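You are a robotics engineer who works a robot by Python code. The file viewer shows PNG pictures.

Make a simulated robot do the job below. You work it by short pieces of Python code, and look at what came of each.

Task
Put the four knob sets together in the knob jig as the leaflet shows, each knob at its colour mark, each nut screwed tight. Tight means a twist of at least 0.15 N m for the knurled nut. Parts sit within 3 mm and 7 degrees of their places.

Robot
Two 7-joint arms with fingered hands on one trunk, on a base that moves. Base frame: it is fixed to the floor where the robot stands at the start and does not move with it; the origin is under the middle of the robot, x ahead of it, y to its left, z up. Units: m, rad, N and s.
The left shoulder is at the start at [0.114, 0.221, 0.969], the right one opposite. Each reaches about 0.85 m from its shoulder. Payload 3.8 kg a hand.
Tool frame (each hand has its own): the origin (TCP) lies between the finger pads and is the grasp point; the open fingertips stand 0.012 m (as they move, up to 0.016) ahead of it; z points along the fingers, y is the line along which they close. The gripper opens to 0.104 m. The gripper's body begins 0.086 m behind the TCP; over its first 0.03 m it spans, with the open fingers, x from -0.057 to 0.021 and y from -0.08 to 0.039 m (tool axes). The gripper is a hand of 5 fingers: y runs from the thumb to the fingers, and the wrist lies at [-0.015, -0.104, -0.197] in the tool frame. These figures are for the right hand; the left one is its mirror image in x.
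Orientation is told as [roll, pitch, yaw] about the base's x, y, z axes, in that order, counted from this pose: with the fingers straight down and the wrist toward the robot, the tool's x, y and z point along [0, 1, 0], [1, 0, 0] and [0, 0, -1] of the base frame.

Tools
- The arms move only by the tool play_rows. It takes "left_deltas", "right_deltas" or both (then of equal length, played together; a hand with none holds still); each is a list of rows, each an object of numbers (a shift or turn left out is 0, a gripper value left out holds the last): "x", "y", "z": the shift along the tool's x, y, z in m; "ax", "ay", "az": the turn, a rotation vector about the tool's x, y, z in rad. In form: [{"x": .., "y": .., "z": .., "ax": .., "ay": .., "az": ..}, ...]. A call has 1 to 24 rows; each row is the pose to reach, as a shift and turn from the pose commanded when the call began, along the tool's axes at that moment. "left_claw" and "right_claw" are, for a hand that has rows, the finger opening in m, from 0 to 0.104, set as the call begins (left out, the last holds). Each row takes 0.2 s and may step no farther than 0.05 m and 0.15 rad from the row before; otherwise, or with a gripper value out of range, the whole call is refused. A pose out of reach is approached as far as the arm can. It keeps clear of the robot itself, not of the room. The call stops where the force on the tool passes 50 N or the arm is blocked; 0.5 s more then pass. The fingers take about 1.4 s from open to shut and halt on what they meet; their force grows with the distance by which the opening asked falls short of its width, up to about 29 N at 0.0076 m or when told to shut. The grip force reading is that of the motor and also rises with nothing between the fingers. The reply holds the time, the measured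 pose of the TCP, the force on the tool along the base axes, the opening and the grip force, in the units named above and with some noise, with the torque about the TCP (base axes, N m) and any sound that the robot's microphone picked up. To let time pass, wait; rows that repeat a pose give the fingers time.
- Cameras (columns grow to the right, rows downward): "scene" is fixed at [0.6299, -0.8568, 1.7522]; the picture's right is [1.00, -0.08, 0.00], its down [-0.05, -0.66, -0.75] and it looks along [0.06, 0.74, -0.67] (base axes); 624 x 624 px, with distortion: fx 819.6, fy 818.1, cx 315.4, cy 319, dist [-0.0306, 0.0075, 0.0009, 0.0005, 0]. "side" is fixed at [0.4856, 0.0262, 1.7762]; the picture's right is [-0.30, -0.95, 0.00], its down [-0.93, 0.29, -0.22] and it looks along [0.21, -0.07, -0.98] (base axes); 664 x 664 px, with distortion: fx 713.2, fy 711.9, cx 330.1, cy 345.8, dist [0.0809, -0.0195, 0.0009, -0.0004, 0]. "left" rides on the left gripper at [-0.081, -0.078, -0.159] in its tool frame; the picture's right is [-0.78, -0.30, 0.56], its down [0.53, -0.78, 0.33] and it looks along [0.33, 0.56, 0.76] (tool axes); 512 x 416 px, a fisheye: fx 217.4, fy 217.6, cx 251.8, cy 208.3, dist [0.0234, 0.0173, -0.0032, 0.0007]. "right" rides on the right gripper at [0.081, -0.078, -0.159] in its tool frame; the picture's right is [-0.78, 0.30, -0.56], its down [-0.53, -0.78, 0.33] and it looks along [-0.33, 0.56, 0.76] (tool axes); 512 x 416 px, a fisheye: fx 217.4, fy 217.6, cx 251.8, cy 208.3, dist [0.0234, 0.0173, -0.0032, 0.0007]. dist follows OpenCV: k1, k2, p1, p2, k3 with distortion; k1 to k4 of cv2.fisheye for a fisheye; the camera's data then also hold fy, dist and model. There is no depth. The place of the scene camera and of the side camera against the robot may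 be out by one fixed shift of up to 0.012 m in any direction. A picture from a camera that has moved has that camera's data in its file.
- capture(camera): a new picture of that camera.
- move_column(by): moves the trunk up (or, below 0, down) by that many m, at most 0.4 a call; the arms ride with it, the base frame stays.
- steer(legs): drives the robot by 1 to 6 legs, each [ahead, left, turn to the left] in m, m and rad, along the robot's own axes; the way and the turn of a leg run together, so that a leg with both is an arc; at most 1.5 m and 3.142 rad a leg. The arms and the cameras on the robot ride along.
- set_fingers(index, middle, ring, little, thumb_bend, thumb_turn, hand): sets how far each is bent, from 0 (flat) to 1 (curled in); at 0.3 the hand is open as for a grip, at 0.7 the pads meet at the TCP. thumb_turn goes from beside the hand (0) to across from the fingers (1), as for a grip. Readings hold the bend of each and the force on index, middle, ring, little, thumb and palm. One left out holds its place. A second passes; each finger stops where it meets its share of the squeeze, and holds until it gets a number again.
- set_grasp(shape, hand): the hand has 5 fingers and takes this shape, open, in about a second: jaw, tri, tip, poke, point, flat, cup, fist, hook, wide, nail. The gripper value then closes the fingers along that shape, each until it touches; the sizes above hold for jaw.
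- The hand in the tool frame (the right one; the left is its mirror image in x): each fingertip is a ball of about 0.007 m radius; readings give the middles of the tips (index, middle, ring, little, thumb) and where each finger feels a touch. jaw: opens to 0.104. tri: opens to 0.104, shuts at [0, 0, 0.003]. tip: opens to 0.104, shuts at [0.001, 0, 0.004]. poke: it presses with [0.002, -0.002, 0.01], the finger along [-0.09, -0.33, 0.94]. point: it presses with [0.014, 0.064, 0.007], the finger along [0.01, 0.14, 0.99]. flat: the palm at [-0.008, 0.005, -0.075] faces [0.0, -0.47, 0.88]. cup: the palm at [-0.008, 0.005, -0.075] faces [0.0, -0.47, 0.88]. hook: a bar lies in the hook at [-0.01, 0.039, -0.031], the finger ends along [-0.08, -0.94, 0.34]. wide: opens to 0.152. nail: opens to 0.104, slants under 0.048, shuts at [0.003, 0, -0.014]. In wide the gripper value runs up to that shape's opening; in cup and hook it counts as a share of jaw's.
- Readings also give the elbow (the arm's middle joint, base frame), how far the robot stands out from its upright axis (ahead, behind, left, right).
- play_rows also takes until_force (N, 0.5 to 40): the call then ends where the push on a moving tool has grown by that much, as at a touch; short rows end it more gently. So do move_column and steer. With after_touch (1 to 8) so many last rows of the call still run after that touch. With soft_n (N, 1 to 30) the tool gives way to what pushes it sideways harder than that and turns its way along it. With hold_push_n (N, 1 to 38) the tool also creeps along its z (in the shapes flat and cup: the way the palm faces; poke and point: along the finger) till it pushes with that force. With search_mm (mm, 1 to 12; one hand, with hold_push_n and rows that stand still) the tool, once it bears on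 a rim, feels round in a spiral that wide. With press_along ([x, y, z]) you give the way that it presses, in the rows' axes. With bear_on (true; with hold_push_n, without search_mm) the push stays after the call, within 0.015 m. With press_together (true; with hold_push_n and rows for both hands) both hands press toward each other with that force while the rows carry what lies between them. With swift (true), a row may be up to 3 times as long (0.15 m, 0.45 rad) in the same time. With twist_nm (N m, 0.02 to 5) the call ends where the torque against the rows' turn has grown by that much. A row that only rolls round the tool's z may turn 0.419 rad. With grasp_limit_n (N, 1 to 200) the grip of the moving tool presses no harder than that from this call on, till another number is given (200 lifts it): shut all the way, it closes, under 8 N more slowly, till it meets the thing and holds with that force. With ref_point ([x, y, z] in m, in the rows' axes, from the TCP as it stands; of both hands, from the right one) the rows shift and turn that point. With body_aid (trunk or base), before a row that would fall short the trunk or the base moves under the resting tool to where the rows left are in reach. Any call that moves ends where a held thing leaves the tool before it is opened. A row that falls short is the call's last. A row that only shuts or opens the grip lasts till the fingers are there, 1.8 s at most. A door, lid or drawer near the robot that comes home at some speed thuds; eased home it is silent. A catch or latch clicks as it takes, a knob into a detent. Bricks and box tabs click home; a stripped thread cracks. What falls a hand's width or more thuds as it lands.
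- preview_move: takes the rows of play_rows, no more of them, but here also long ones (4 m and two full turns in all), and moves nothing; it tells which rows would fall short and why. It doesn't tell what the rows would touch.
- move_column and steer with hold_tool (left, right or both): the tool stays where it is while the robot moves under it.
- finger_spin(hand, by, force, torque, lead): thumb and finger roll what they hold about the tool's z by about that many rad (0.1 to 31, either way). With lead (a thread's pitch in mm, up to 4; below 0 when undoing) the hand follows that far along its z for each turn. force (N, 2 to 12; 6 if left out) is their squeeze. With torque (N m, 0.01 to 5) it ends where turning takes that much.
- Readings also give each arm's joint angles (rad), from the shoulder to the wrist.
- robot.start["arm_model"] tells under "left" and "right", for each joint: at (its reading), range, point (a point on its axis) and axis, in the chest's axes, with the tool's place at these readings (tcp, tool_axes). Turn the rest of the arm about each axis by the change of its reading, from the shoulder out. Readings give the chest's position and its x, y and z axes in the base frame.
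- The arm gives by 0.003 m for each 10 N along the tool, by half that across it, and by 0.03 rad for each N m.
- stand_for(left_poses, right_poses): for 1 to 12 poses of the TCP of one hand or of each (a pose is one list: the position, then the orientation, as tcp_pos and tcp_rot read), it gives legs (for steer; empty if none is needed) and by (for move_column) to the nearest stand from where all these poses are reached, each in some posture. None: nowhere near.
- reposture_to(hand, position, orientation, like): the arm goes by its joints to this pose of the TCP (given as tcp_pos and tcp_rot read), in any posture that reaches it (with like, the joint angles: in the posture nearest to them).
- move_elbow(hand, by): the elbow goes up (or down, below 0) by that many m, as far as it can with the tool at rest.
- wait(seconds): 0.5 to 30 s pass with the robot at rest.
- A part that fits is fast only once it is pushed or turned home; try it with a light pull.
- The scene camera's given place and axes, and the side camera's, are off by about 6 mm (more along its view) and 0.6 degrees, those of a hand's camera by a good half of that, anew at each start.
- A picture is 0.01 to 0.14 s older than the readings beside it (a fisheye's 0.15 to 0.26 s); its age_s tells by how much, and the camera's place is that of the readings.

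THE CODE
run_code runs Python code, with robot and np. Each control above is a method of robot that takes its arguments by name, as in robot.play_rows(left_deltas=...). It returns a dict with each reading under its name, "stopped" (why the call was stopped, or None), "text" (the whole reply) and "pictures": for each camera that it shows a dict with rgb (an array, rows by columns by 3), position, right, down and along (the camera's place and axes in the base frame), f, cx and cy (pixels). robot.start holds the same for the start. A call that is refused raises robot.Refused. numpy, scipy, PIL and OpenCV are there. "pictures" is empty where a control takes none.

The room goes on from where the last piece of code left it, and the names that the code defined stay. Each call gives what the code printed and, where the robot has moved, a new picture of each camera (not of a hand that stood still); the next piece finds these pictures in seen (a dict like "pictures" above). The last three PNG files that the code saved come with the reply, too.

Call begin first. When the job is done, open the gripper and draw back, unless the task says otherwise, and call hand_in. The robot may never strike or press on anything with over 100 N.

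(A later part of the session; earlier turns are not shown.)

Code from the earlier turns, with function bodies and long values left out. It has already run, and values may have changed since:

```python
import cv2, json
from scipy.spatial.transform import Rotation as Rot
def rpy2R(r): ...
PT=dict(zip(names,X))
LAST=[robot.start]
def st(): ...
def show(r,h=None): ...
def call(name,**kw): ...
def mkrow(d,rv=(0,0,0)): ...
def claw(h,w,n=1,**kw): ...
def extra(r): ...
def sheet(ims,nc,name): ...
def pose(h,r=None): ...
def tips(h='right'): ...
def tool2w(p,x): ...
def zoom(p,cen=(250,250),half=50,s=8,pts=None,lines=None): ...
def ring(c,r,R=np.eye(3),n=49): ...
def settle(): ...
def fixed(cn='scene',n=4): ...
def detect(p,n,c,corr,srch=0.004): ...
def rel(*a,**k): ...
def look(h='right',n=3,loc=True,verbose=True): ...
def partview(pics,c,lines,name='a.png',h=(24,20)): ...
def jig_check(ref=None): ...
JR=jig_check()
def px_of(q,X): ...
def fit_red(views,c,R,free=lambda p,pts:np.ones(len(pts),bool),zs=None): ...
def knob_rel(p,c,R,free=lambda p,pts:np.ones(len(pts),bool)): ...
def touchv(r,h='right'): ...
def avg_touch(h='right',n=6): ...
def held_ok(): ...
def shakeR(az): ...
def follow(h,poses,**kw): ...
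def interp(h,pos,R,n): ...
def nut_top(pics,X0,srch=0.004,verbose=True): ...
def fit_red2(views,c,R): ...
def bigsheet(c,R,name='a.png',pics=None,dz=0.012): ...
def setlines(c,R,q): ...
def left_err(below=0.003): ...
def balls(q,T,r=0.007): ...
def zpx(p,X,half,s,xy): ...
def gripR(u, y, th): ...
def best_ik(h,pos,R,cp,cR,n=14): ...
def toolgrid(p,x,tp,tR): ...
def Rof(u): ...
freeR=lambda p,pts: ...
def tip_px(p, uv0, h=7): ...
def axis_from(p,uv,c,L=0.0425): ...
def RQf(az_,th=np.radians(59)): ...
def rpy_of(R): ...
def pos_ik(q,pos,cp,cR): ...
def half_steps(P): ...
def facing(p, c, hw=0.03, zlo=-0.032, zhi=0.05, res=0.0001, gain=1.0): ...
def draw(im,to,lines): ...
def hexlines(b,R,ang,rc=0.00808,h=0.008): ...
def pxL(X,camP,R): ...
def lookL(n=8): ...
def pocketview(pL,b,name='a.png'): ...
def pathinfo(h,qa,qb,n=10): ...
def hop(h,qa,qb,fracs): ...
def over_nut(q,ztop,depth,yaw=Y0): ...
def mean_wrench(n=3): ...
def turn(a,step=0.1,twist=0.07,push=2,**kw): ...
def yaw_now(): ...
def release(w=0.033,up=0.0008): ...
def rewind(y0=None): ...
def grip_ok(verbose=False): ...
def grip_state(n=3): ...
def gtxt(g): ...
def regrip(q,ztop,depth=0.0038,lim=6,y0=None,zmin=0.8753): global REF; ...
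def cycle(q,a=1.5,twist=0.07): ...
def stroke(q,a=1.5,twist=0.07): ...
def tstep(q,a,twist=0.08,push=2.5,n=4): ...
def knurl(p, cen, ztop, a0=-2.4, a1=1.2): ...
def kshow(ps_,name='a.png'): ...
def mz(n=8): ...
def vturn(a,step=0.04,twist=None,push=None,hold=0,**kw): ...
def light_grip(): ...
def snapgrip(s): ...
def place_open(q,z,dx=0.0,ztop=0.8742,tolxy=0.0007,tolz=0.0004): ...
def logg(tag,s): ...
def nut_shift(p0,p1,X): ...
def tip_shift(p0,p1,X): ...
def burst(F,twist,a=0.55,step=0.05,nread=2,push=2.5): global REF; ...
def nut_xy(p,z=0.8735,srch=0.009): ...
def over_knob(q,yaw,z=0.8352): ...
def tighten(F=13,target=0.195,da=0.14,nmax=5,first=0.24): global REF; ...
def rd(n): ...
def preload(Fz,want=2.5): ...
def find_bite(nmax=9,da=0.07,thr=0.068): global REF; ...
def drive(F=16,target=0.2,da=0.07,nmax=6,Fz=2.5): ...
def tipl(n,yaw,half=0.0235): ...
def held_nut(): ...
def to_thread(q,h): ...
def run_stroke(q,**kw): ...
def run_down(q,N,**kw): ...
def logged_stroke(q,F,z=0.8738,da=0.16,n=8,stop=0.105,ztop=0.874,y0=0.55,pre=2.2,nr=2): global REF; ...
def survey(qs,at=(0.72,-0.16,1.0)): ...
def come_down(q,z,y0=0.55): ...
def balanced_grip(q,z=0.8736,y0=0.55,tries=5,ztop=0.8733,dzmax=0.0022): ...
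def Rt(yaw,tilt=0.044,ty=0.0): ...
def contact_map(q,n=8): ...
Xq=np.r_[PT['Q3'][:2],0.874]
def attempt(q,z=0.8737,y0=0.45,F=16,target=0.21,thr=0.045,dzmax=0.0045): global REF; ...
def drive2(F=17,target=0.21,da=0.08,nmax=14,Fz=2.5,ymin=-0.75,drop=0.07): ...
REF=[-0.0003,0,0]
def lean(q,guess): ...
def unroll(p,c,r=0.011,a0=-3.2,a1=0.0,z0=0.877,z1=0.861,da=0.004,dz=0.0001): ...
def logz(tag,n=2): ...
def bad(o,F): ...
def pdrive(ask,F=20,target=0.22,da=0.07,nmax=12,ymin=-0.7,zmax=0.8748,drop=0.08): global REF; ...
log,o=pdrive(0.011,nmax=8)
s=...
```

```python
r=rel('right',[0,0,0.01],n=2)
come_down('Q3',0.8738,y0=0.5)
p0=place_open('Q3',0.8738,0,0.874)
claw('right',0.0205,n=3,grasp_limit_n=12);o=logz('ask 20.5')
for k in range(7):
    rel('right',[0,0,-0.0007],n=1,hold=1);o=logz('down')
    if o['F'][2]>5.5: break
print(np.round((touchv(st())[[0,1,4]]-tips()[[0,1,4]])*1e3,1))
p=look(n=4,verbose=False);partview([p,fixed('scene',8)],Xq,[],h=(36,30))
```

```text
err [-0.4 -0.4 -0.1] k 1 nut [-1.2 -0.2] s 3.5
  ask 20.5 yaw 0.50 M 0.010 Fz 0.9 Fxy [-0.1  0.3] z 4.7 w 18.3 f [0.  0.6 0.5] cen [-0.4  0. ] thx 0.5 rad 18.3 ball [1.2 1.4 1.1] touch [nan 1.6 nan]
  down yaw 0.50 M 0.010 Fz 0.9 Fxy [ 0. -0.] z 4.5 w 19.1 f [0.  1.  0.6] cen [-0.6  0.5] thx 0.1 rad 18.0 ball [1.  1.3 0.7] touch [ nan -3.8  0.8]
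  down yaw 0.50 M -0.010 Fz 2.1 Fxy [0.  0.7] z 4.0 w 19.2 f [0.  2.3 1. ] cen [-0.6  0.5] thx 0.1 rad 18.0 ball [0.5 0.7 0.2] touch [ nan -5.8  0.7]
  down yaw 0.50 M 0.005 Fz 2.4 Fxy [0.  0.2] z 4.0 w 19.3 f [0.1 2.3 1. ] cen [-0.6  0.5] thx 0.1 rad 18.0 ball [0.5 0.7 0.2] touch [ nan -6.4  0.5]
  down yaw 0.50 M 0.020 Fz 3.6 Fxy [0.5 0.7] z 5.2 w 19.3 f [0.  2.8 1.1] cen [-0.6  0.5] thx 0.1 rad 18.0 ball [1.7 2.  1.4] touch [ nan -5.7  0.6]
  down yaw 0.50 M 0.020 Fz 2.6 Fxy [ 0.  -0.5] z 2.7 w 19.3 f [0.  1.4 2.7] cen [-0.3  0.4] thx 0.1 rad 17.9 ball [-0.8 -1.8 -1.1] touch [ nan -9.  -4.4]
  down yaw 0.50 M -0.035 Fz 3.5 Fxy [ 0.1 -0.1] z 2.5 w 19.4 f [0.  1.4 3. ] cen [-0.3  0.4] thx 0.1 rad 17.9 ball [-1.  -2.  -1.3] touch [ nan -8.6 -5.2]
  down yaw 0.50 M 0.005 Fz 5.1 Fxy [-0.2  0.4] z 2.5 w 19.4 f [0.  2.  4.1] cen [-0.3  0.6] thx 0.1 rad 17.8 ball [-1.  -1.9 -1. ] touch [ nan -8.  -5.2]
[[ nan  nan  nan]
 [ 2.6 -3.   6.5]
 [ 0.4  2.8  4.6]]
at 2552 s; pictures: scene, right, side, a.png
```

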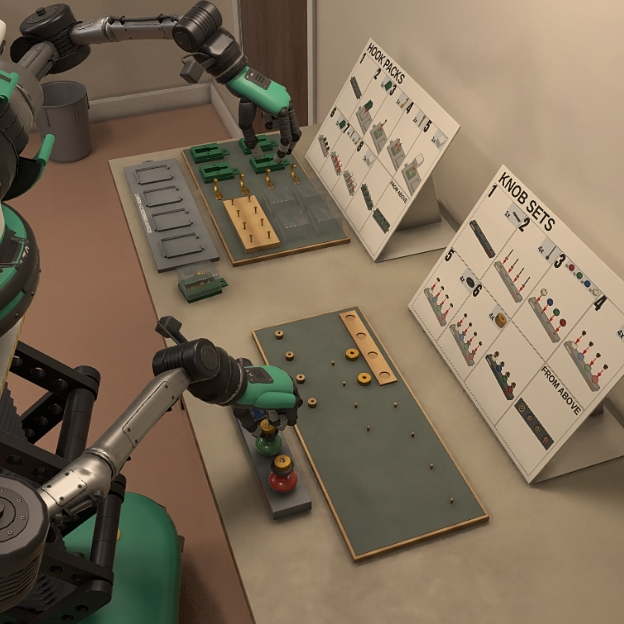

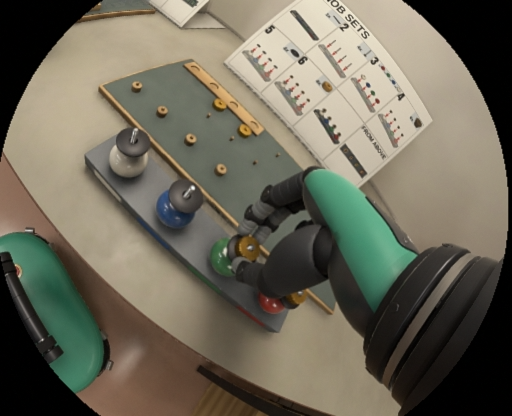

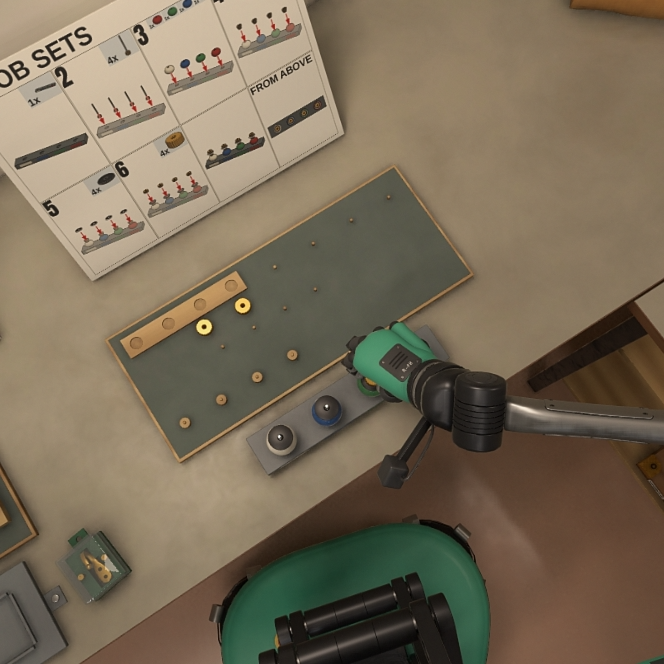

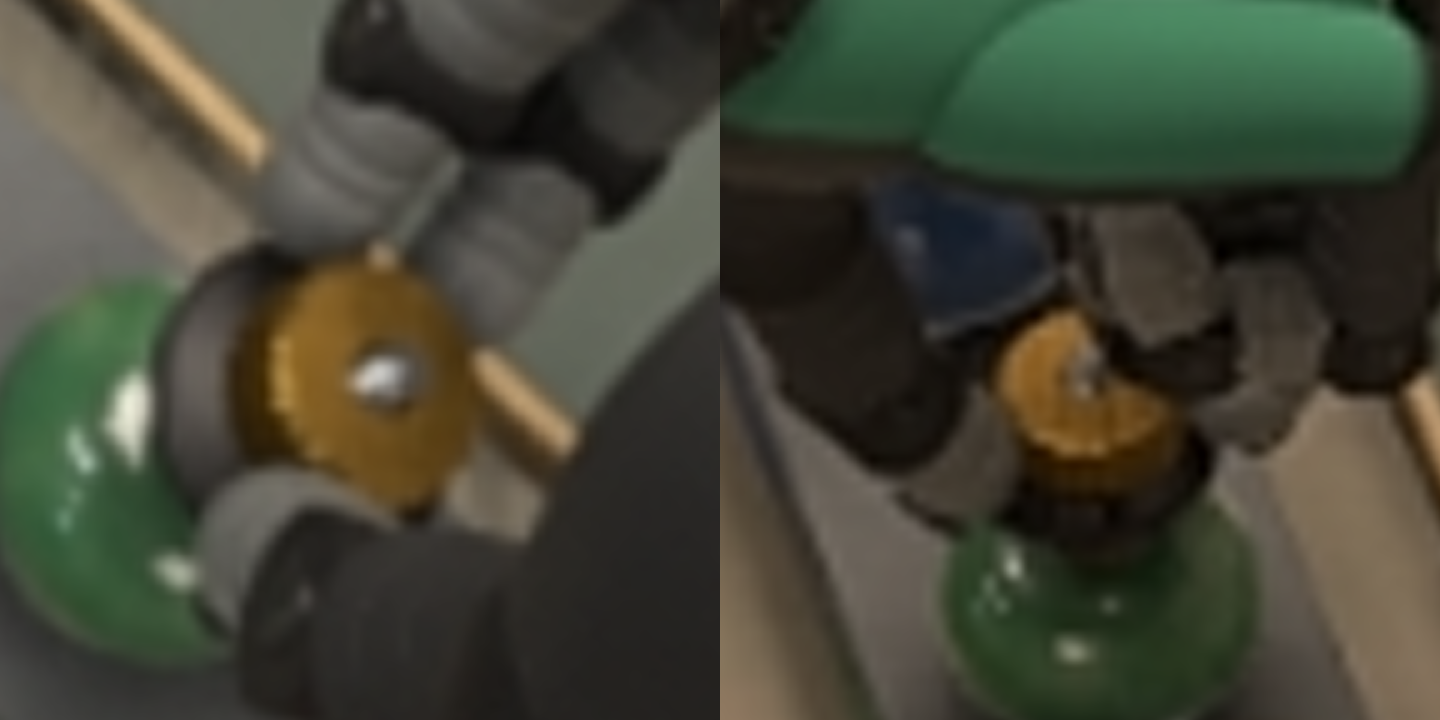

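```python
claw('right',0.015,n=3,grasp_limit_n=12);o=logz('ask 15')
print(np.round((touchv(st())[[0,1,4]]-tips()[[0,1,4]])*1e3,1).tolist())
claw('right',0.011,n=3,grasp_limit_n=20);o=logz('ask 11')
print(np.round((touchv(st())[[0,1,4]]-tips()[[0,1,4]])*1e3,1).tolist())
def bad(o,F):
    if not np.isfinite(o['dz']).all(): return 'lost touch'
    if o['F'][2]>12: return 'Fz'
    if o['bz'].mean()>0.8735: return 'rode up'
    if abs(o['cen'][0]-o['P'][2,0])>0.0042: return 'sideways'
    if abs(o['f'][0]-o['f'][1])>0.55*F: return 'unbalanced'
    return None
log,o=pdrive(None,nmax=9,zmax=0.8735)
if bad(o,o['f'][2]): claw('right',0.0,n=1,grasp_limit_n=4);release(up=0)
```

```text
ask 15 yaw 0.50 M 0.010 Fz 4.6 Fxy [ 0.8 -0.2] z 2.6 w 18.0 f [ 3.8  7.6 13.8] cen [-3.5  1.2] thx -0.2 rad 16.7 ball [ 0.  -1.4 -0.5] touch [-3.  -8.6 -3.1]
[[-3.5, -2.4, 2.1], [4.8, -2.8, 6.8], [0.2, 3.3, 3.1]]
  ask 11 yaw 0.50 M 0.000 Fz 6.3 Fxy [ 0.7 -0.2] z 3.0 w 14.9 f [ 5.8  9.8 20.8] cen [-4.4  1.6] thx -0.2 rad 16.9 ball [ 0.4 -1.2 -0.6] touch [-3.2 -8.4 -3.1]
[[-4.0, -1.3, 4.4], [3.9, -4.4, 7.1], [-0.8, 2.2, 2.5]]
  squeeze yaw 0.50 M 0.020 Fz 6.8 Fxy [1. 0.] z 3.0 w 15.7 f [ 5.8  9.4 19.2] cen [-4.   1.3] thx 0.0 rad 17.2 ball [ 0.9 -1.3  0.5] touch [-3.6 -8.6 -3.5]
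  dz 0.0 yaw 0.43 M 0.005 Fz 5.3 Fxy [0.6 0.6] z 3.6 w 15.4 f [ 6.  10.3 18.9] cen [-3.8  1.7] thx -1.1 rad 16.2 ball [ 0.4 -0.5  0.9] touch [-4.4 -7.9 -3.5]
  dz 0.0 yaw 0.36 M 0.045 Fz 11.7 Fxy [ 1.  -2.1] z 6.4 w 14.0 f [ 2.8  7.  14.5] cen [-3.6  3.9] thx 1.3 rad 12.9 ball [4.3 3.5 4.9] touch [3.9 2.3 3.5]
  stop: rode up
  torques [0.005, 0.045]
at 2565 s; pictures: scene, right, side
```

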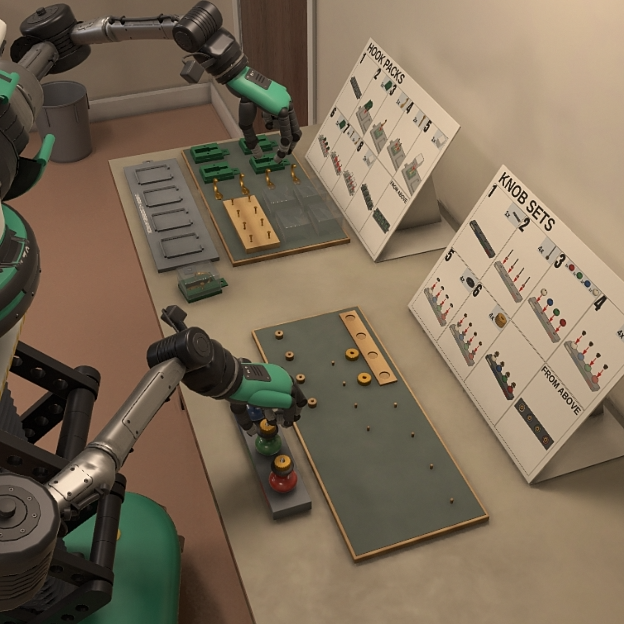

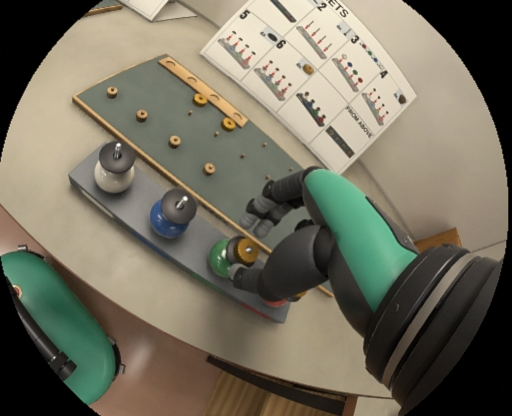

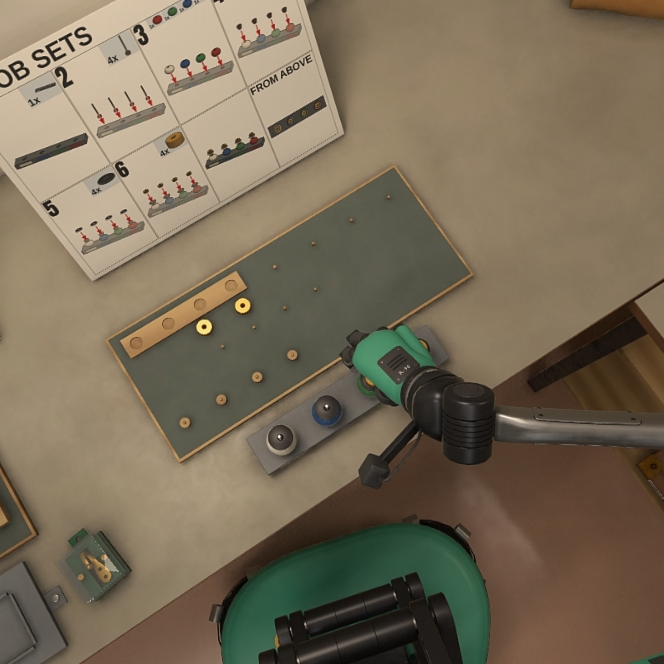

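```python
def Rt(yaw,tilt=0.055,ty=0.03): return rpy2R([0,0,yaw])@Rot.from_rotvec([-tilt,-ty,0]).as_matrix()
def press_to(o,want,nmax=3):
    for k in range(nmax):
        if o['F'][2]>want-1.0: break
        rel('right',[0,0,-min(0.0012,(want-o['F'][2])*0.0004)],n=1,hold=1);o=logz('press',1)
    return o
def regrip2(q,y0=0.5,z=0.8737,dx=0.0):
    r=rel('right',[0,0,0.012],n=4,until_force=3);r=rel('right',[0,0,0.012],n=2)
    come_down(q,z,y0=y0);p0=place_open(q,z,dx,0.874)
    claw('right',0.0215,n=3,grasp_limit_n=8);claw('right',0.015,n=3,grasp_limit_n=8);return logz('light',2)
o=regrip2('Q3')
o=press_to(o,4.5)
if not bad(o,7):
    claw('right',0.011,n=3,grasp_limit_n=20);o=logz('ask 11');o=press_to(o,5.5)
    for k in range(6):
        b=bad(o,o['f'][2])
        if b: print('stop',b);break
        r=vturn(0.15,step=0.04,twist=0.2);o=logz('STOP' if r['stopped'] else 'turn',2);print('     end M',r['right_moment'][2])
        if o['M']>0.2: break
        if not bad(o,o['f'][2]): o=press_to(o,5.5,2)
if bad(o,o['f'][2]): claw('right',0.0,n=1,grasp_limit_n=4);release(up=0)
```

```text
err [-0.2  0.5 -0.1] k 3 nut [-1.4 -0.2] s 3.4
  light yaw 0.50 M 0.025 Fz 0.1 Fxy [ 0.4 -0.4] z 5.2 w 16.7 f [3.  2.5 5.8] cen [1.5 1.6] thx -0.7 rad 16.0 ball [1.6 2.6 0.9] touch [2.  2.4 1.8]
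  press yaw 0.50 M 0.040 Fz 2.1 Fxy [ 1.  -0.1] z 5.1 w 16.5 f [2.9 2.1 5.7] cen [0.6 1.5] thx 0.8 rad 16.6 ball [1.8 1.7 1.1] touch [1.8 3.4 0.7]
  press yaw 0.50 M -0.020 Fz 3.5 Fxy [ 0.4 -0.6] z 5.1 w 15.4 f [2.5 2.4 4.6] cen [1.2 0.6] thx 0.1 rad 17.1 ball [1.6 1.5 1.7] touch [1.3 0.2 0.6]
  press yaw 0.50 M 0.060 Fz 4.0 Fxy [-0.2 -0.5] z 3.4 w 16.9 f [2.6 4.2 6.1] cen [1.2 1.3] thx -0.4 rad 16.5 ball [-0.1 -0.2 -0.8] touch [ 1.  -3.3 -1.2]
  ask 11 yaw 0.50 M 0.055 Fz 4.1 Fxy [ 0.7 -1.4] z 3.0 w 15.6 f [ 9.3  8.  19.4] cen [0.  1.4] thx 0.2 rad 15.5 ball [-0.1  1.1  0.3] touch [ 0.3  0.6 -1.3]
  press yaw 0.50 M 0.070 Fz 4.4 Fxy [ 0.5 -1.7] z 3.8 w 15.7 f [ 8.9  7.9 19.3] cen [0.5 1.5] thx 0.8 rad 15.6 ball [1.3 1.6 0.8] touch [ 1.5  0.7 -1. ]
  press yaw 0.50 M 0.050 Fz 7.2 Fxy [-0.3 -2.9] z 3.6 w 15.4 f [ 8.7  8.7 22.2] cen [0.3 1.4] thx 0.8 rad 15.5 ball [1.6 1.4 0.6] touch [ 0.9  0.5 -1. ]
  turn yaw 0.35 M 0.085 Fz 5.8 Fxy [ 0.3 -2.4] z 3.8 w 14.9 f [ 8.6  6.6 18.4] cen [0.3 0.9] thx -0.9 rad 15.9 ball [1.8 1.7 0.3] touch [ 0.9  0.8 -0.1]
     end M 0.09
  turn yaw 0.21 M 0.120 Fz 5.5 Fxy [ 1.3 -1.1] z 5.1 w 15.1 f [ 9.   9.  18.1] cen [-2.2  1.3] thx -0.6 rad 15.0 ball [2.6 2.5 0.7] touch [2.6 0.3 1. ]
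     end M 0.09
  turn yaw 0.05 M 0.115 Fz 4.3 Fxy [-0.6 -2.1] z 4.5 w 15.0 f [ 8.4  8.4 20.2] cen [-2.2  1.3] thx -1.4 rad 15.0 ball [1.7 2.5 2.3] touch [ 1.9  0.9 -0.3]
     end M 0.11
  press yaw 0.05 M 0.150 Fz 6.1 Fxy [ 0.2 -2.9] z 4.6 w 15.1 f [ 8.   7.8 20. ] cen [-1.3  1.6] thx -1.4 rad 15.3 ball [2.3 2.6 2.4] touch [ 2.1  0.5 -0.2]
  turn yaw -0.09 M 0.135 Fz 7.2 Fxy [ 0.3 -2.3] z 4.5 w 15.3 f [10.6  7.6 23.2] cen [-1.6  1.5] thx 0.5 rad 15.2 ball [2.  2.4 1.9] touch [ 1.8  1.4 -1. ]
     end M 0.14
  turn yaw -0.25 M -0.015 Fz 11.1 Fxy [ 1.8 -0.6] z 5.9 w 12.8 f [ 0.1  6.1 12. ] cen [-4.  3.] thx 3.6 rad 13.3 ball [4.  3.3 4.4] touch [ nan -2.5 -1.7]
     end M -0.03
stop lost touch
at 2604 s; pictures: scene, right, side
```

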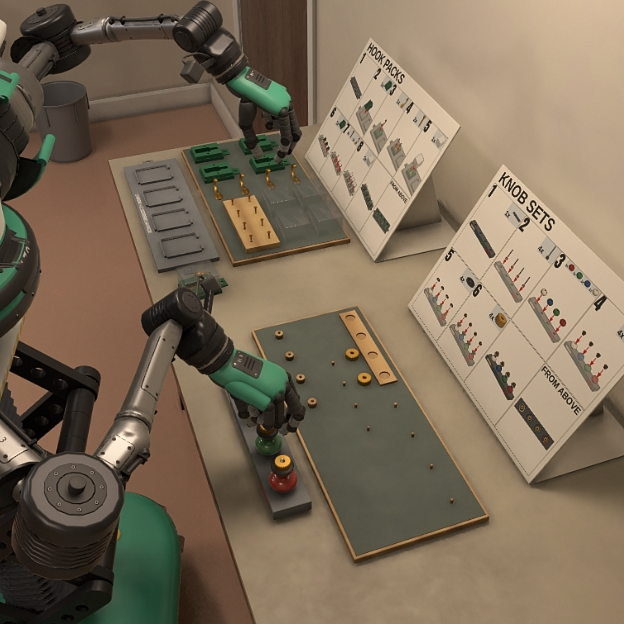

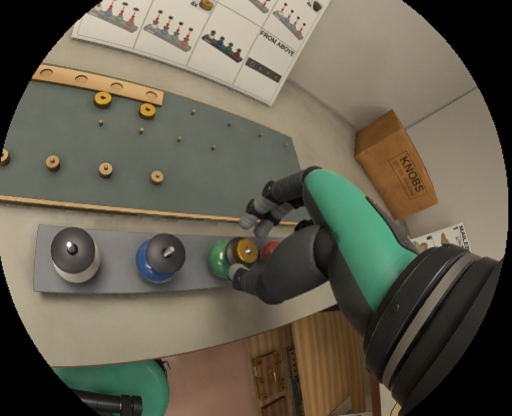

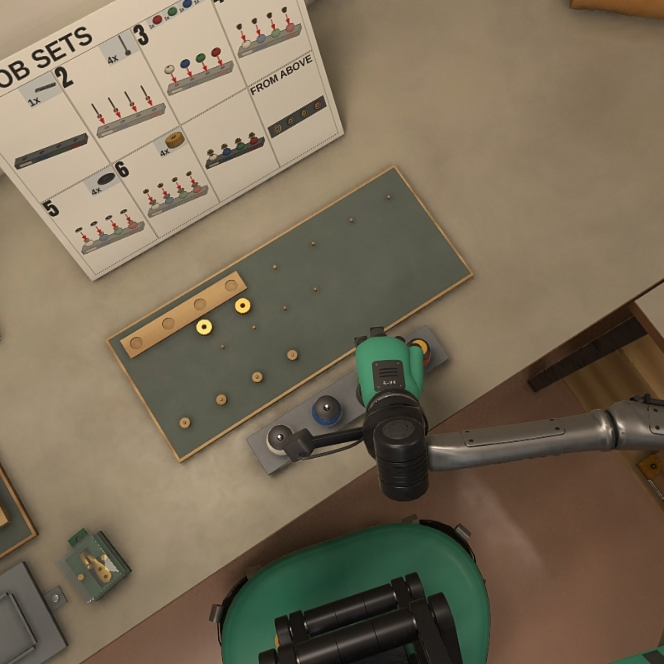

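```python
def Rt(yaw,tilt=0.044,ty=0.02): return rpy2R([0,0,yaw])@Rot.from_rotvec([-tilt,-ty,0]).as_matrix()
p,ps,X=lean('Q3',np.array([0.0,0.0]))
r=rel('right',[0,0,0.012],n=4,until_force=3);r=rel('right',[0,0,0.012],n=2)
come_down('Q3',0.8745,y0=0.4)
MAP=[]
def probe(q,z,n=6):
    p0=place_open(q,z,0,0.874,tolxy=0.0009,tolz=0.0005)
    claw('right',0.0,n=4,grasp_limit_n=3)
    T=[];P=[];f=[];F=[];Z=[]
    for i in range(n):
        s=settle();t=touchv(s)
        if t is not None: T.append(t[:5])
        P.append(tips());f.append(s['right_finger forces']);F.append(s['right_force']);Z.append(s['right_tcp_pos'][2])
    T=np.nanmean(T,0)[[0,1,4]];P=np.mean(P,0)[[0,1,4]];f=np.mean(f,0)[[0,1,4]]
    p=look(verbose=False);Tw=tool2w(p,T);Pw=tool2w(p,P);X_,par,sc=detect(p,'N',np.r_[PT[q][:2],0.874],p['corr'],0.004)
    print(' z %.1f vis tcp %.1f read %.1f'%(z*1e3-870,p['vt'][0][2]*1e3-870,np.mean(Z)*1e3-870),'Fz %.1f'%np.mean(F,0)[2],'f',np.round(f,1),'ball z',np.round(Pw[:,2]*1e3-870,1),'r',np.round(np.linalg.norm(Pw[:,:2]-X_[:2],axis=1)*1e3,1),'touch z',np.round(Tw[:,2]*1e3-870,1),'r',np.round(np.linalg.norm(Tw[:,:2]-X_[:2],axis=1)*1e3,1))
    MAP.append((z,T,P,f,p['vt'],X_));claw('right',0.033,n=3)
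for z in [0.8735,0.8745,0.8755,0.8765,0.8775,0.8785]: probe('Q3',z)
```

```text
nut top [0. 0.] 0.8745
  err [ 0.7  0.1 -0.5] k 1 nut [-1.7 -0.2] s 3.4
code263:15: RuntimeWarning: Mean of empty slice
  T=np.nanmean(T,0)[[0,1,4]];P=np.mean(P,0)[[0,1,4]];f=np.mean(f,0)[[0,1,4]]
 z 3.5 vis tcp 3.9 read 5.2 Fz 0.7 f [1.8 3.6 3.4] ball z [0.8 1.  0.3] r [16.6 16.3 16.8] touch z [ 0.2 -2.3  0. ] r [11.3 11.1 10.4]
  err [-0.6 -0.2 -0.4] k 6 nut [-1.8 -0.5] s 3.4
 z 4.5 vis tcp 4.5 read 5.9 Fz 0.1 f [2.9 1.6 4.7] ball z [-0.3  0.8 -0.1] r [15.2 14.2 18.2] touch z [-0.2  0.8  0.2] r [ 9.5  9.2 12.8]
  err [-0.1  0.2  0.2] k 4 nut [-1.1 -0.8] s 3.5
 z 5.5 vis tcp 4.9 read 6.1 Fz -0.3 f [1.1 2.1 3.2] ball z [1.2 2.7 1.4] r [17.3 16.5 18.3] touch z [1.3 1.5 1.2] r [10.5  9.9 11. ]
  err [-0.5 -0.2  0.2] k 3 nut [-1.1 -0.7] s 3.0
 z 6.5 vis tcp 6.3 read 7.5 Fz 0.3 f [1.6 2.1 3.2] ball z [2.7 3.  2.8] r [15.8 14.6 17. ] touch z [1.6 2.  2. ] r [10.9  9.7 11. ]
  err [ 0.5 -0.5  0.4] k 1 nut [-1.3 -0.3] s 3.4
 z 7.5 vis tcp 7.5 read 8.2 Fz -0.1 f [1.6 1.8 3.1] ball z [3.6 4.8 4.1] r [13.8 13.7 18.1] touch z [2.  1.9 2.2] r [ 9.3  9.  12.8]
  err [0.3 0.4 0.4] k 1 nut [-1.6 -0.4] s 3.5
 z 8.5 vis tcp 8.2 read 9.9 Fz 1.5 f [1.2 1.2 2.5] ball z [4.3 5.2 3.8] r [14.9 13.9 18.5] touch z [1.5 2.  1.9] r [ 9.6  8.6 12.2]
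at 2661 s; pictures: scene, right, side
```

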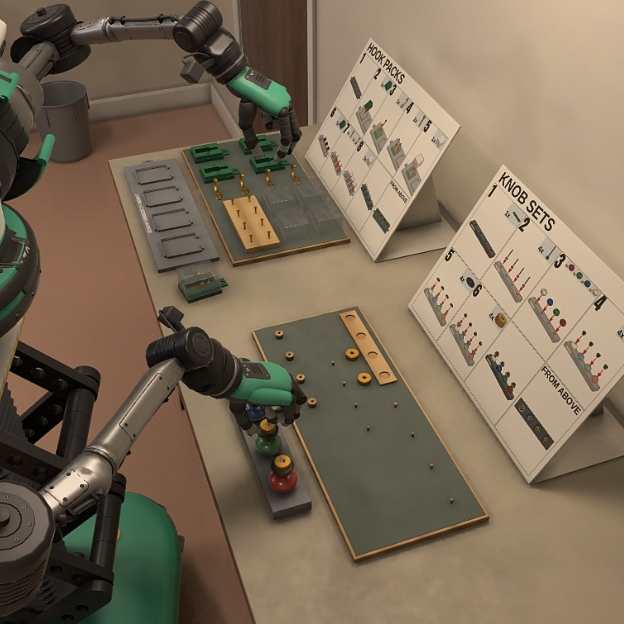

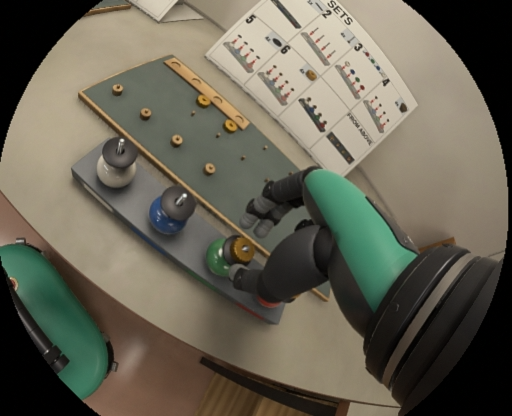

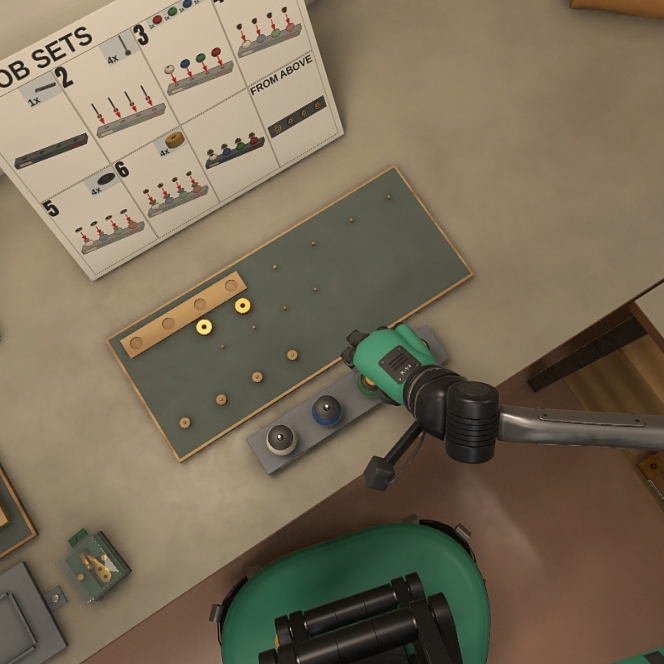

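```python
def Rt(yaw,tilt=0.032,ty=0.035): return rpy2R([0,0,yaw])@Rot.from_rotvec([-tilt,-ty,0]).as_matrix()
FR=[]
def rec(tag): FR.append((tag,fixed('scene',4)))
def strip(q,name='a.png',nc=6):
    ims=[]
    for tag,p in FR:
        im=zoom(p,px_of(p,np.r_[PT[q][:2],0.85]),32,5,lines=[(ring(np.r_[PT[q][:2],0.874],.011,np.eye(3)),(255,255,0))]);im=np.clip(im.astype(float)*1.5,0,255).astype(np.uint8)
        cv2.putText(im,tag,(5,20),0,0.6,(255,255,255),1);ims.append(im)
    sheet(ims,nc,name)
    p0=FR[0][1];uv=px_of(p0,np.r_[PT[q][:2],0.828]).round().astype(int)
    def g(p): f=p['f32'];return (f[...,0]+f[...,1]+f[...,2]).astype(np.float32)
    T=g(p0)[uv[1]-4:uv[1]+15,uv[0]-18:uv[0]+19];out=[]
    for tag,p in FR:
        W=np.float32([[1,0,uv[0]-18],[0,1,uv[1]-4]])
        try: cc,W=cv2.findTransformECC(T,g(p),W,cv2.MOTION_TRANSLATION,(3,60,1e-5),None,1);out.append((tag,round(float(W[0,2]-uv[0]+18),2),round(float(W[1,2]-uv[1]+4),2)))
        except Exception as e: out.append((tag,None))
    print(out)
def bad(o,F):
    if not np.isfinite(o['dz']).all(): return 'lost touch'
    if o['F'][2]>15: return 'Fz'
    if o['bz'].mean()>0.8733: return 'rode up'
    if abs(o['cen'][0]-o['P'][2,0])>0.0042: return 'sideways'
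    if abs(o['f'][0]-o['f'][1])>0.55*F: return 'unbalanced'
    return None
FR=[];o=regrip2('Q3',z=0.8742,dx=0.0005);rec('light')
o=press_to(o,6,4)
if not bad(o,9):
    claw('right',0.0105,n=3,grasp_limit_n=22);o=logz('ask 10.5');o=press_to(o,9);rec('squeezed')
    for k in range(7):
        b=bad(o,o['f'][2])
        if b: print('stop',b);break
        r=vturn(0.12,step=0.04,twist=0.2);o=logz('STOP' if r['stopped'] else 'turn',2);print('     end M',r['right_moment'][2]);rec('%.2f M %.2f'%(o['yaw'],o['M']))
        if o['M']>0.26: break
        if not bad(o,o['f'][2]): o=press_to(o,9,2)
if bad(o,o['f'][2]): claw('right',0.0,n=1,grasp_limit_n=4);release(up=0);rec('open')
strip('Q3')
```

```text
err [-0.1 -0.1  0.3] k 10 nut [-1.5 -0.1] s 3.2
  light yaw 0.51 M -0.030 Fz 0.1 Fxy [ 0.4 -0. ] z 3.7 w 18.7 f [2.4 1.3 3.8] cen [-1.   0.9] thx 0.3 rad 16.6 ball [0.3 1.3 1.2] touch [-0.   1.2  1.4]
  press yaw 0.51 M -0.040 Fz 0.8 Fxy [-0.3  0.2] z 3.7 w 18.7 f [2.6 1.3 3.8] cen [-1.   0.9] thx 0.3 rad 16.6 ball [0.3 1.3 1.2] touch [0.1 1.7 1.4]
  press yaw 0.51 M 0.040 Fz 1.6 Fxy [-0.3  0.3] z 2.8 w 18.0 f [2.9 1.6 4.9] cen [-1.   0.9] thx 0.3 rad 16.6 ball [-0.6  0.4  0.3] touch [-0.9  0.4 -0.4]
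  press yaw 0.51 M -0.010 Fz 3.9 Fxy [ 0.1 -0.1] z 2.7 w 15.9 f [4.2 2.3 6.9] cen [-0.5  1.4] thx -0.1 rad 15.9 ball [-0.7  1.4 -0.7] touch [-2.5  0.5 -1.7]
  press yaw 0.51 M -0.010 Fz 6.2 Fxy [-0.7 -1. ] z 2.4 w 15.8 f [2.4 3.3 5.5] cen [-0.5  0.6] thx 0.0 rad 16.6 ball [-0.9  1.1 -1.3] touch [-1.  -4.1 -2.1]
  ask 10.5 yaw 0.51 M 0.005 Fz 5.5 Fxy [ 0.2 -0.2] z 3.2 w 15.1 f [ 9.4  6.3 17.6] cen [0.1 1.1] thx -0.3 rad 15.6 ball [-0.6  0.7  0.4] touch [-4.3  0.8 -0.3]
  press yaw 0.51 M -0.010 Fz 8.7 Fxy [-0.9 -1.6] z 3.1 w 14.9 f [10.1  8.5 21. ] cen [-0.3  1.2] thx -0.3 rad 15.7 ball [-0.7  1.2  0.3] touch [-4.9  0.  -1.4]
  turn yaw 0.40 M 0.085 Fz 6.3 Fxy [ 0.6 -0. ] z 3.5 w 14.7 f [10.8 10.  16.8] cen [-1.3  1.4] thx -1.0 rad 15.0 ball [-0.3  1.6  0.1] touch [-5.5 -0.4  0.5]
     end M 0.11
  press yaw 0.40 M 0.140 Fz 8.3 Fxy [ 1.3 -1.2] z 3.4 w 14.6 f [10.8  9.7 18.4] cen [-1.3  1.4] thx -1.0 rad 15.0 ball [-0.3  1.5  0.1] touch [-5.3  0.9 -1.3]
  turn yaw 0.27 M 0.170 Fz 9.6 Fxy [-0.2 -0.7] z 4.7 w 14.2 f [ 9.8  7.7 17.4] cen [0.1 0.9] thx -1.7 rad 16.2 ball [0.9 2.8 1. ] touch [-3.9  0.2  0.3]
     end M 0.18
  turn yaw 0.15 M 0.005 Fz 11.3 Fxy [-0.3 -1.1] z 4.2 w 12.6 f [ 8.2  4.3 14.4] cen [0.3 1.8] thx 0.3 rad 14.0 ball [0.2 1.7 1.2] touch [-5.6 -2.1 -4.1]
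     end M 0.29
  turn yaw 0.02 M 0.045 Fz 10.4 Fxy [ 0.1 -0.3] z 4.9 w 11.8 f [ 6.7  4.2 10.9] cen [0.1 0.7] thx -2.4 rad 15.2 ball [0.8 2.6 1.5] touch [-5.   0.1 -2.8]
     end M 0.04
  turn yaw -0.09 M 0.105 Fz 10.8 Fxy [-0.3 -0.8] z 4.8 w 11.3 f [ 7.3  3.5 11.4] cen [0.2 0.8] thx -3.0 rad 14.3 ball [1.  2.9 1.9] touch [-2.9 -0.9 -4. ]
     end M 0.09
  turn yaw -0.21 M 0.025 Fz 10.6 Fxy [-1.4 -1.1] z 5.8 w 12.8 f [ 5.6  5.8 14.6] cen [0.2 0.1] thx -4.0 rad 14.8 ball [2.  4.  4.1] touch [-3.1 -1.7 -2.7]
     end M 0.09
stop rode up
[('light', 0.0, 0.0), ('squeezed', -0.09, -0.14), ('0.40 M 0.09', -0.14, -0.08), ('0.27 M 0.17', -0.21, -0.13), ('0.15 M 0.00', -0.32, -0.18), ('0.02 M 0.04', -0.36, -0.15), ('-0.09 M 0.11', -0.39, -0.2), ('-0.21 M 0.03', -0.4, -0.26), ('open', -0.42, -0.18)]
at 2704 s; pictures: scene, right, side, a.png
```

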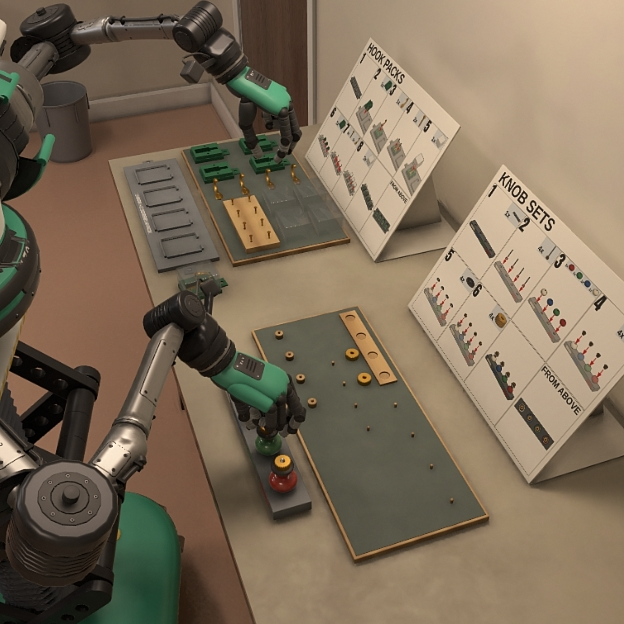

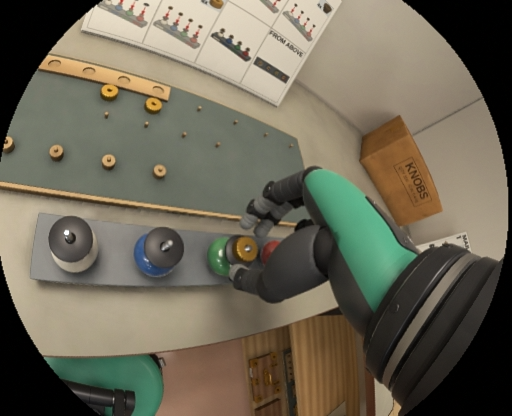

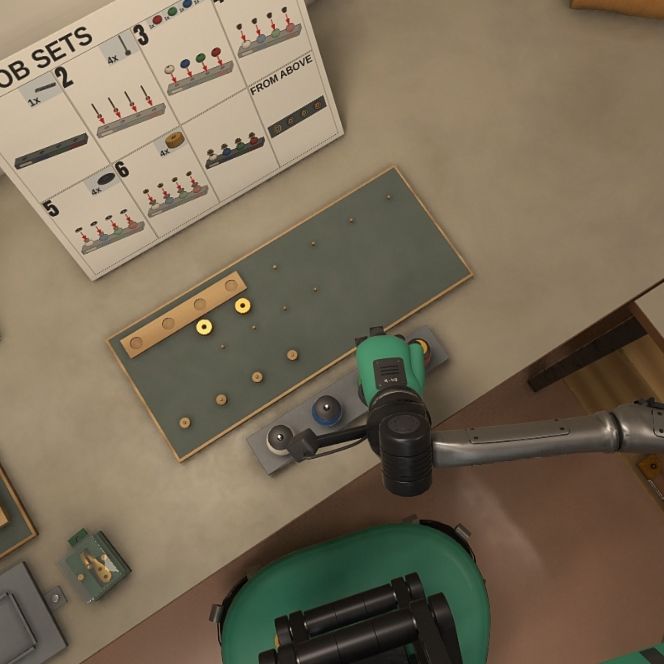

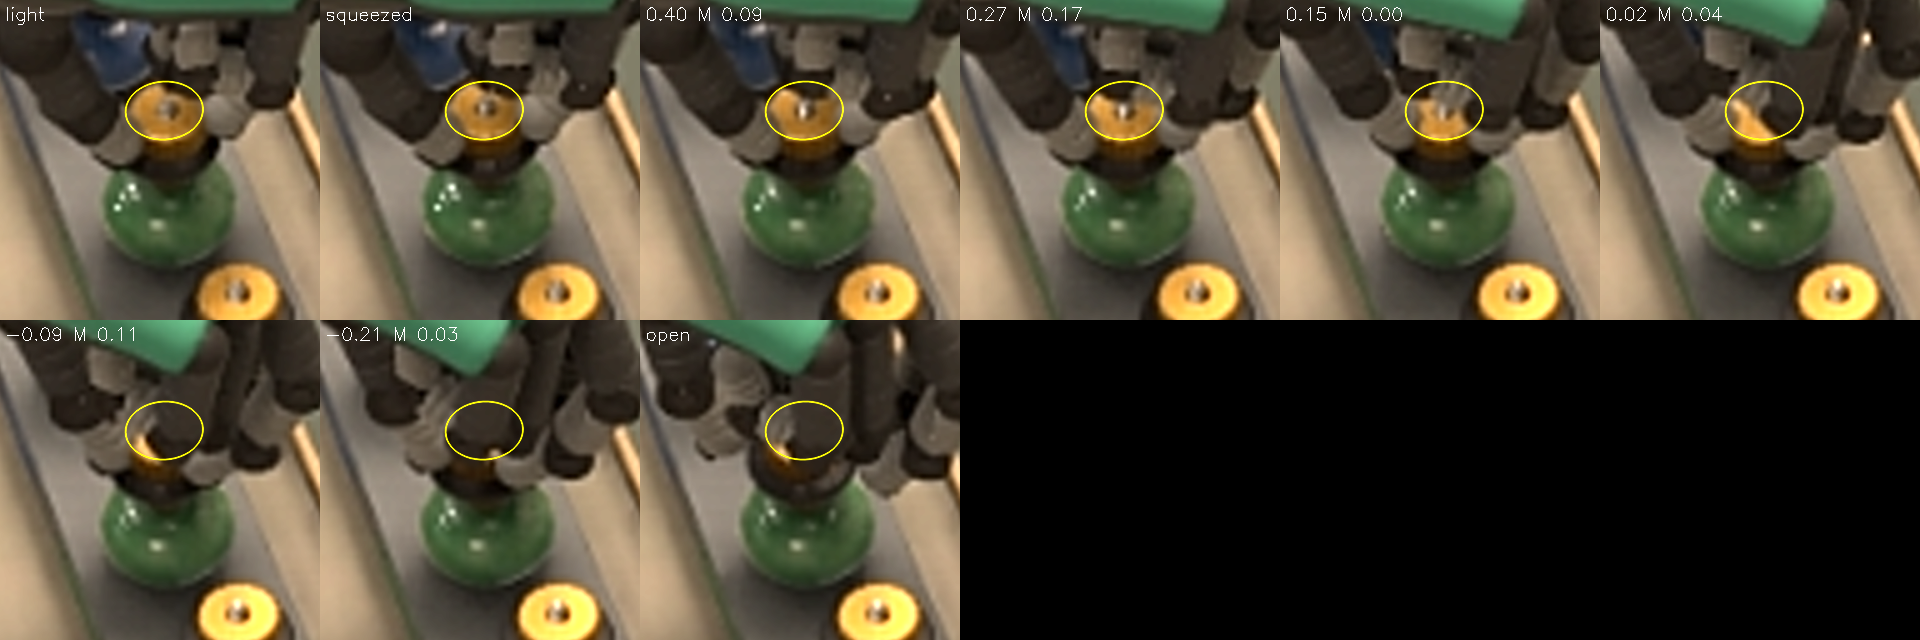

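```python
SOUNDS=[]
def call(name,**kw):
    r=getattr(robot,name)(**kw)
    if 'right_tcp_pos' in r: LAST[0]=r
    for l in r['text'].split('\n'):
        if any(w in l.lower() for w in ['sound','heard','crack','click','thud','microphone']): SOUNDS.append((r.get('time_s'),l));print('  SOUND',r.get('time_s'),l)
    return r
def tight_pass(q,target=0.22,ask=0.0105,pre=8,y0=0.5,nmax=12,z=0.8742,dx=0.0005):
    global REF,FR;REF=[-0.0003,0,0];FR=[]
    o=regrip2(q,y0=y0,z=z,dx=dx);rec('light');res=None
    o=press_to(o,5.5,4)
    if not bad(o,9):
        claw('right',ask,n=3,grasp_limit_n=22);o=logz('squeeze');o=press_to(o,pre);w0=o['w'];Ms=[]
        for k in range(nmax):
            b=bad(o,o['f'][2]) or (o['w']<w0-0.0022 and 'collapsed') or (o['yaw']<-0.65 and 'end of turn')
            if b: print('  stop',b);break
            r=vturn(0.12 if o['M']<0.11 else 0.06 if o['M']<0.19 else 0.035,step=0.04);o=logz('turn (%.2f)'%r['right_moment'][2],2);Ms.append(round(o['M'],3))
            if o['M']>target-0.01:
                o=logz('hold',3);Ms.append(round(o['M'],3))
                if o['M']>target-0.01:
                    for j in range(3):
                        if o['F'][2]<3.2: break
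                        rel('right',[0,0,0.0009],n=1,hold=1);o=logz('unload',2)
                    o=logz('RESULT',4);res=(o['M'],o['F'][2]);break
            if not bad(o,o['f'][2]): o=press_to(o,pre,1)
        print('  torques',Ms,'result',res)
    rec('end');claw('right',0.0,n=1,grasp_limit_n=4);release(up=0);settle();rec('open');strip(q,nc=3);return res
res=tight_pass('Q3');print(jig_check(JR))
```

```text
err [-0.1 -0.  -0.2] k 2 nut [-1.2 -0.1] s 3.3
  light yaw 0.50 M 0.025 Fz 0.5 Fxy [-0.1  0.2] z 5.1 w 17.6 f [2.8 2.7 6. ] cen [-0.  2.] thx 0.2 rad 16.4 ball [1.  2.4 3.5] touch [2.1 2.4 2.2]
  press yaw 0.50 M 0.000 Fz 2.8 Fxy [-1.3 -0.7] z 4.6 w 17.6 f [2.7 2.7 6.4] cen [0.3 1.9] thx 0.2 rad 16.3 ball [0.5 2.5 3. ] touch [2.1 1.5 1.3]
  press yaw 0.50 M 0.000 Fz 4.7 Fxy [-0.  -0.7] z 4.3 w 17.6 f [2.8 2.8 7.7] cen [0.1 1.8] thx 0.2 rad 16.2 ball [1.2 2.3 2.7] touch [1.  1.8 0.9]
  squeeze yaw 0.51 M 0.010 Fz 4.6 Fxy [-0.  -0.2] z 4.1 w 15.7 f [10.2  9.1 19.5] cen [0.7 2.1] thx 0.0 rad 15.2 ball [1.5 2.  1.9] touch [1.1 1.4 0.9]
  press yaw 0.51 M 0.000 Fz 4.4 Fxy [-0.8 -1.6] z 5.1 w 15.7 f [10.2  9.1 20.2] cen [0.7 2.1] thx 0.0 rad 15.2 ball [2.5 3.  2.9] touch [2.8 2.9 1.6]
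  press yaw 0.51 M 0.010 Fz 7.3 Fxy [ 0.4 -1.2] z 4.9 w 15.7 f [10.1  9.2 21.8] cen [0.7 2.1] thx 0.0 rad 15.2 ball [2.3 2.9 2.7] touch [2.5 2.7 0.5]
  turn (0.03) yaw 0.39 M 0.040 Fz 6.9 Fxy [-0.2 -1.4] z 4.9 w 15.6 f [10.7  9.2 21.2] cen [-0.6  2.8] thx -1.6 rad 15.1 ball [1.9 2.6 1.9] touch [1.2 2.7 1.2]
  press yaw 0.39 M -0.020 Fz 11.1 Fxy [ 0.2 -0.8] z 5.8 w 14.9 f [11.7 11.9 20.4] cen [-1.2  4.4] thx 1.2 rad 12.9 ball [2.1 3.9 4.2] touch [ 0.9 -3.2  4. ]
  stop rode up
  torques [0.04] result None
[('light', 0.0, 0.0), ('end', 0.14, -0.18), ('open', -0.21, 0.4)]
[[-0.56, -0.26], [-0.35, 0.12]]
at 2731 s; pictures: scene, right, side, a.png
```

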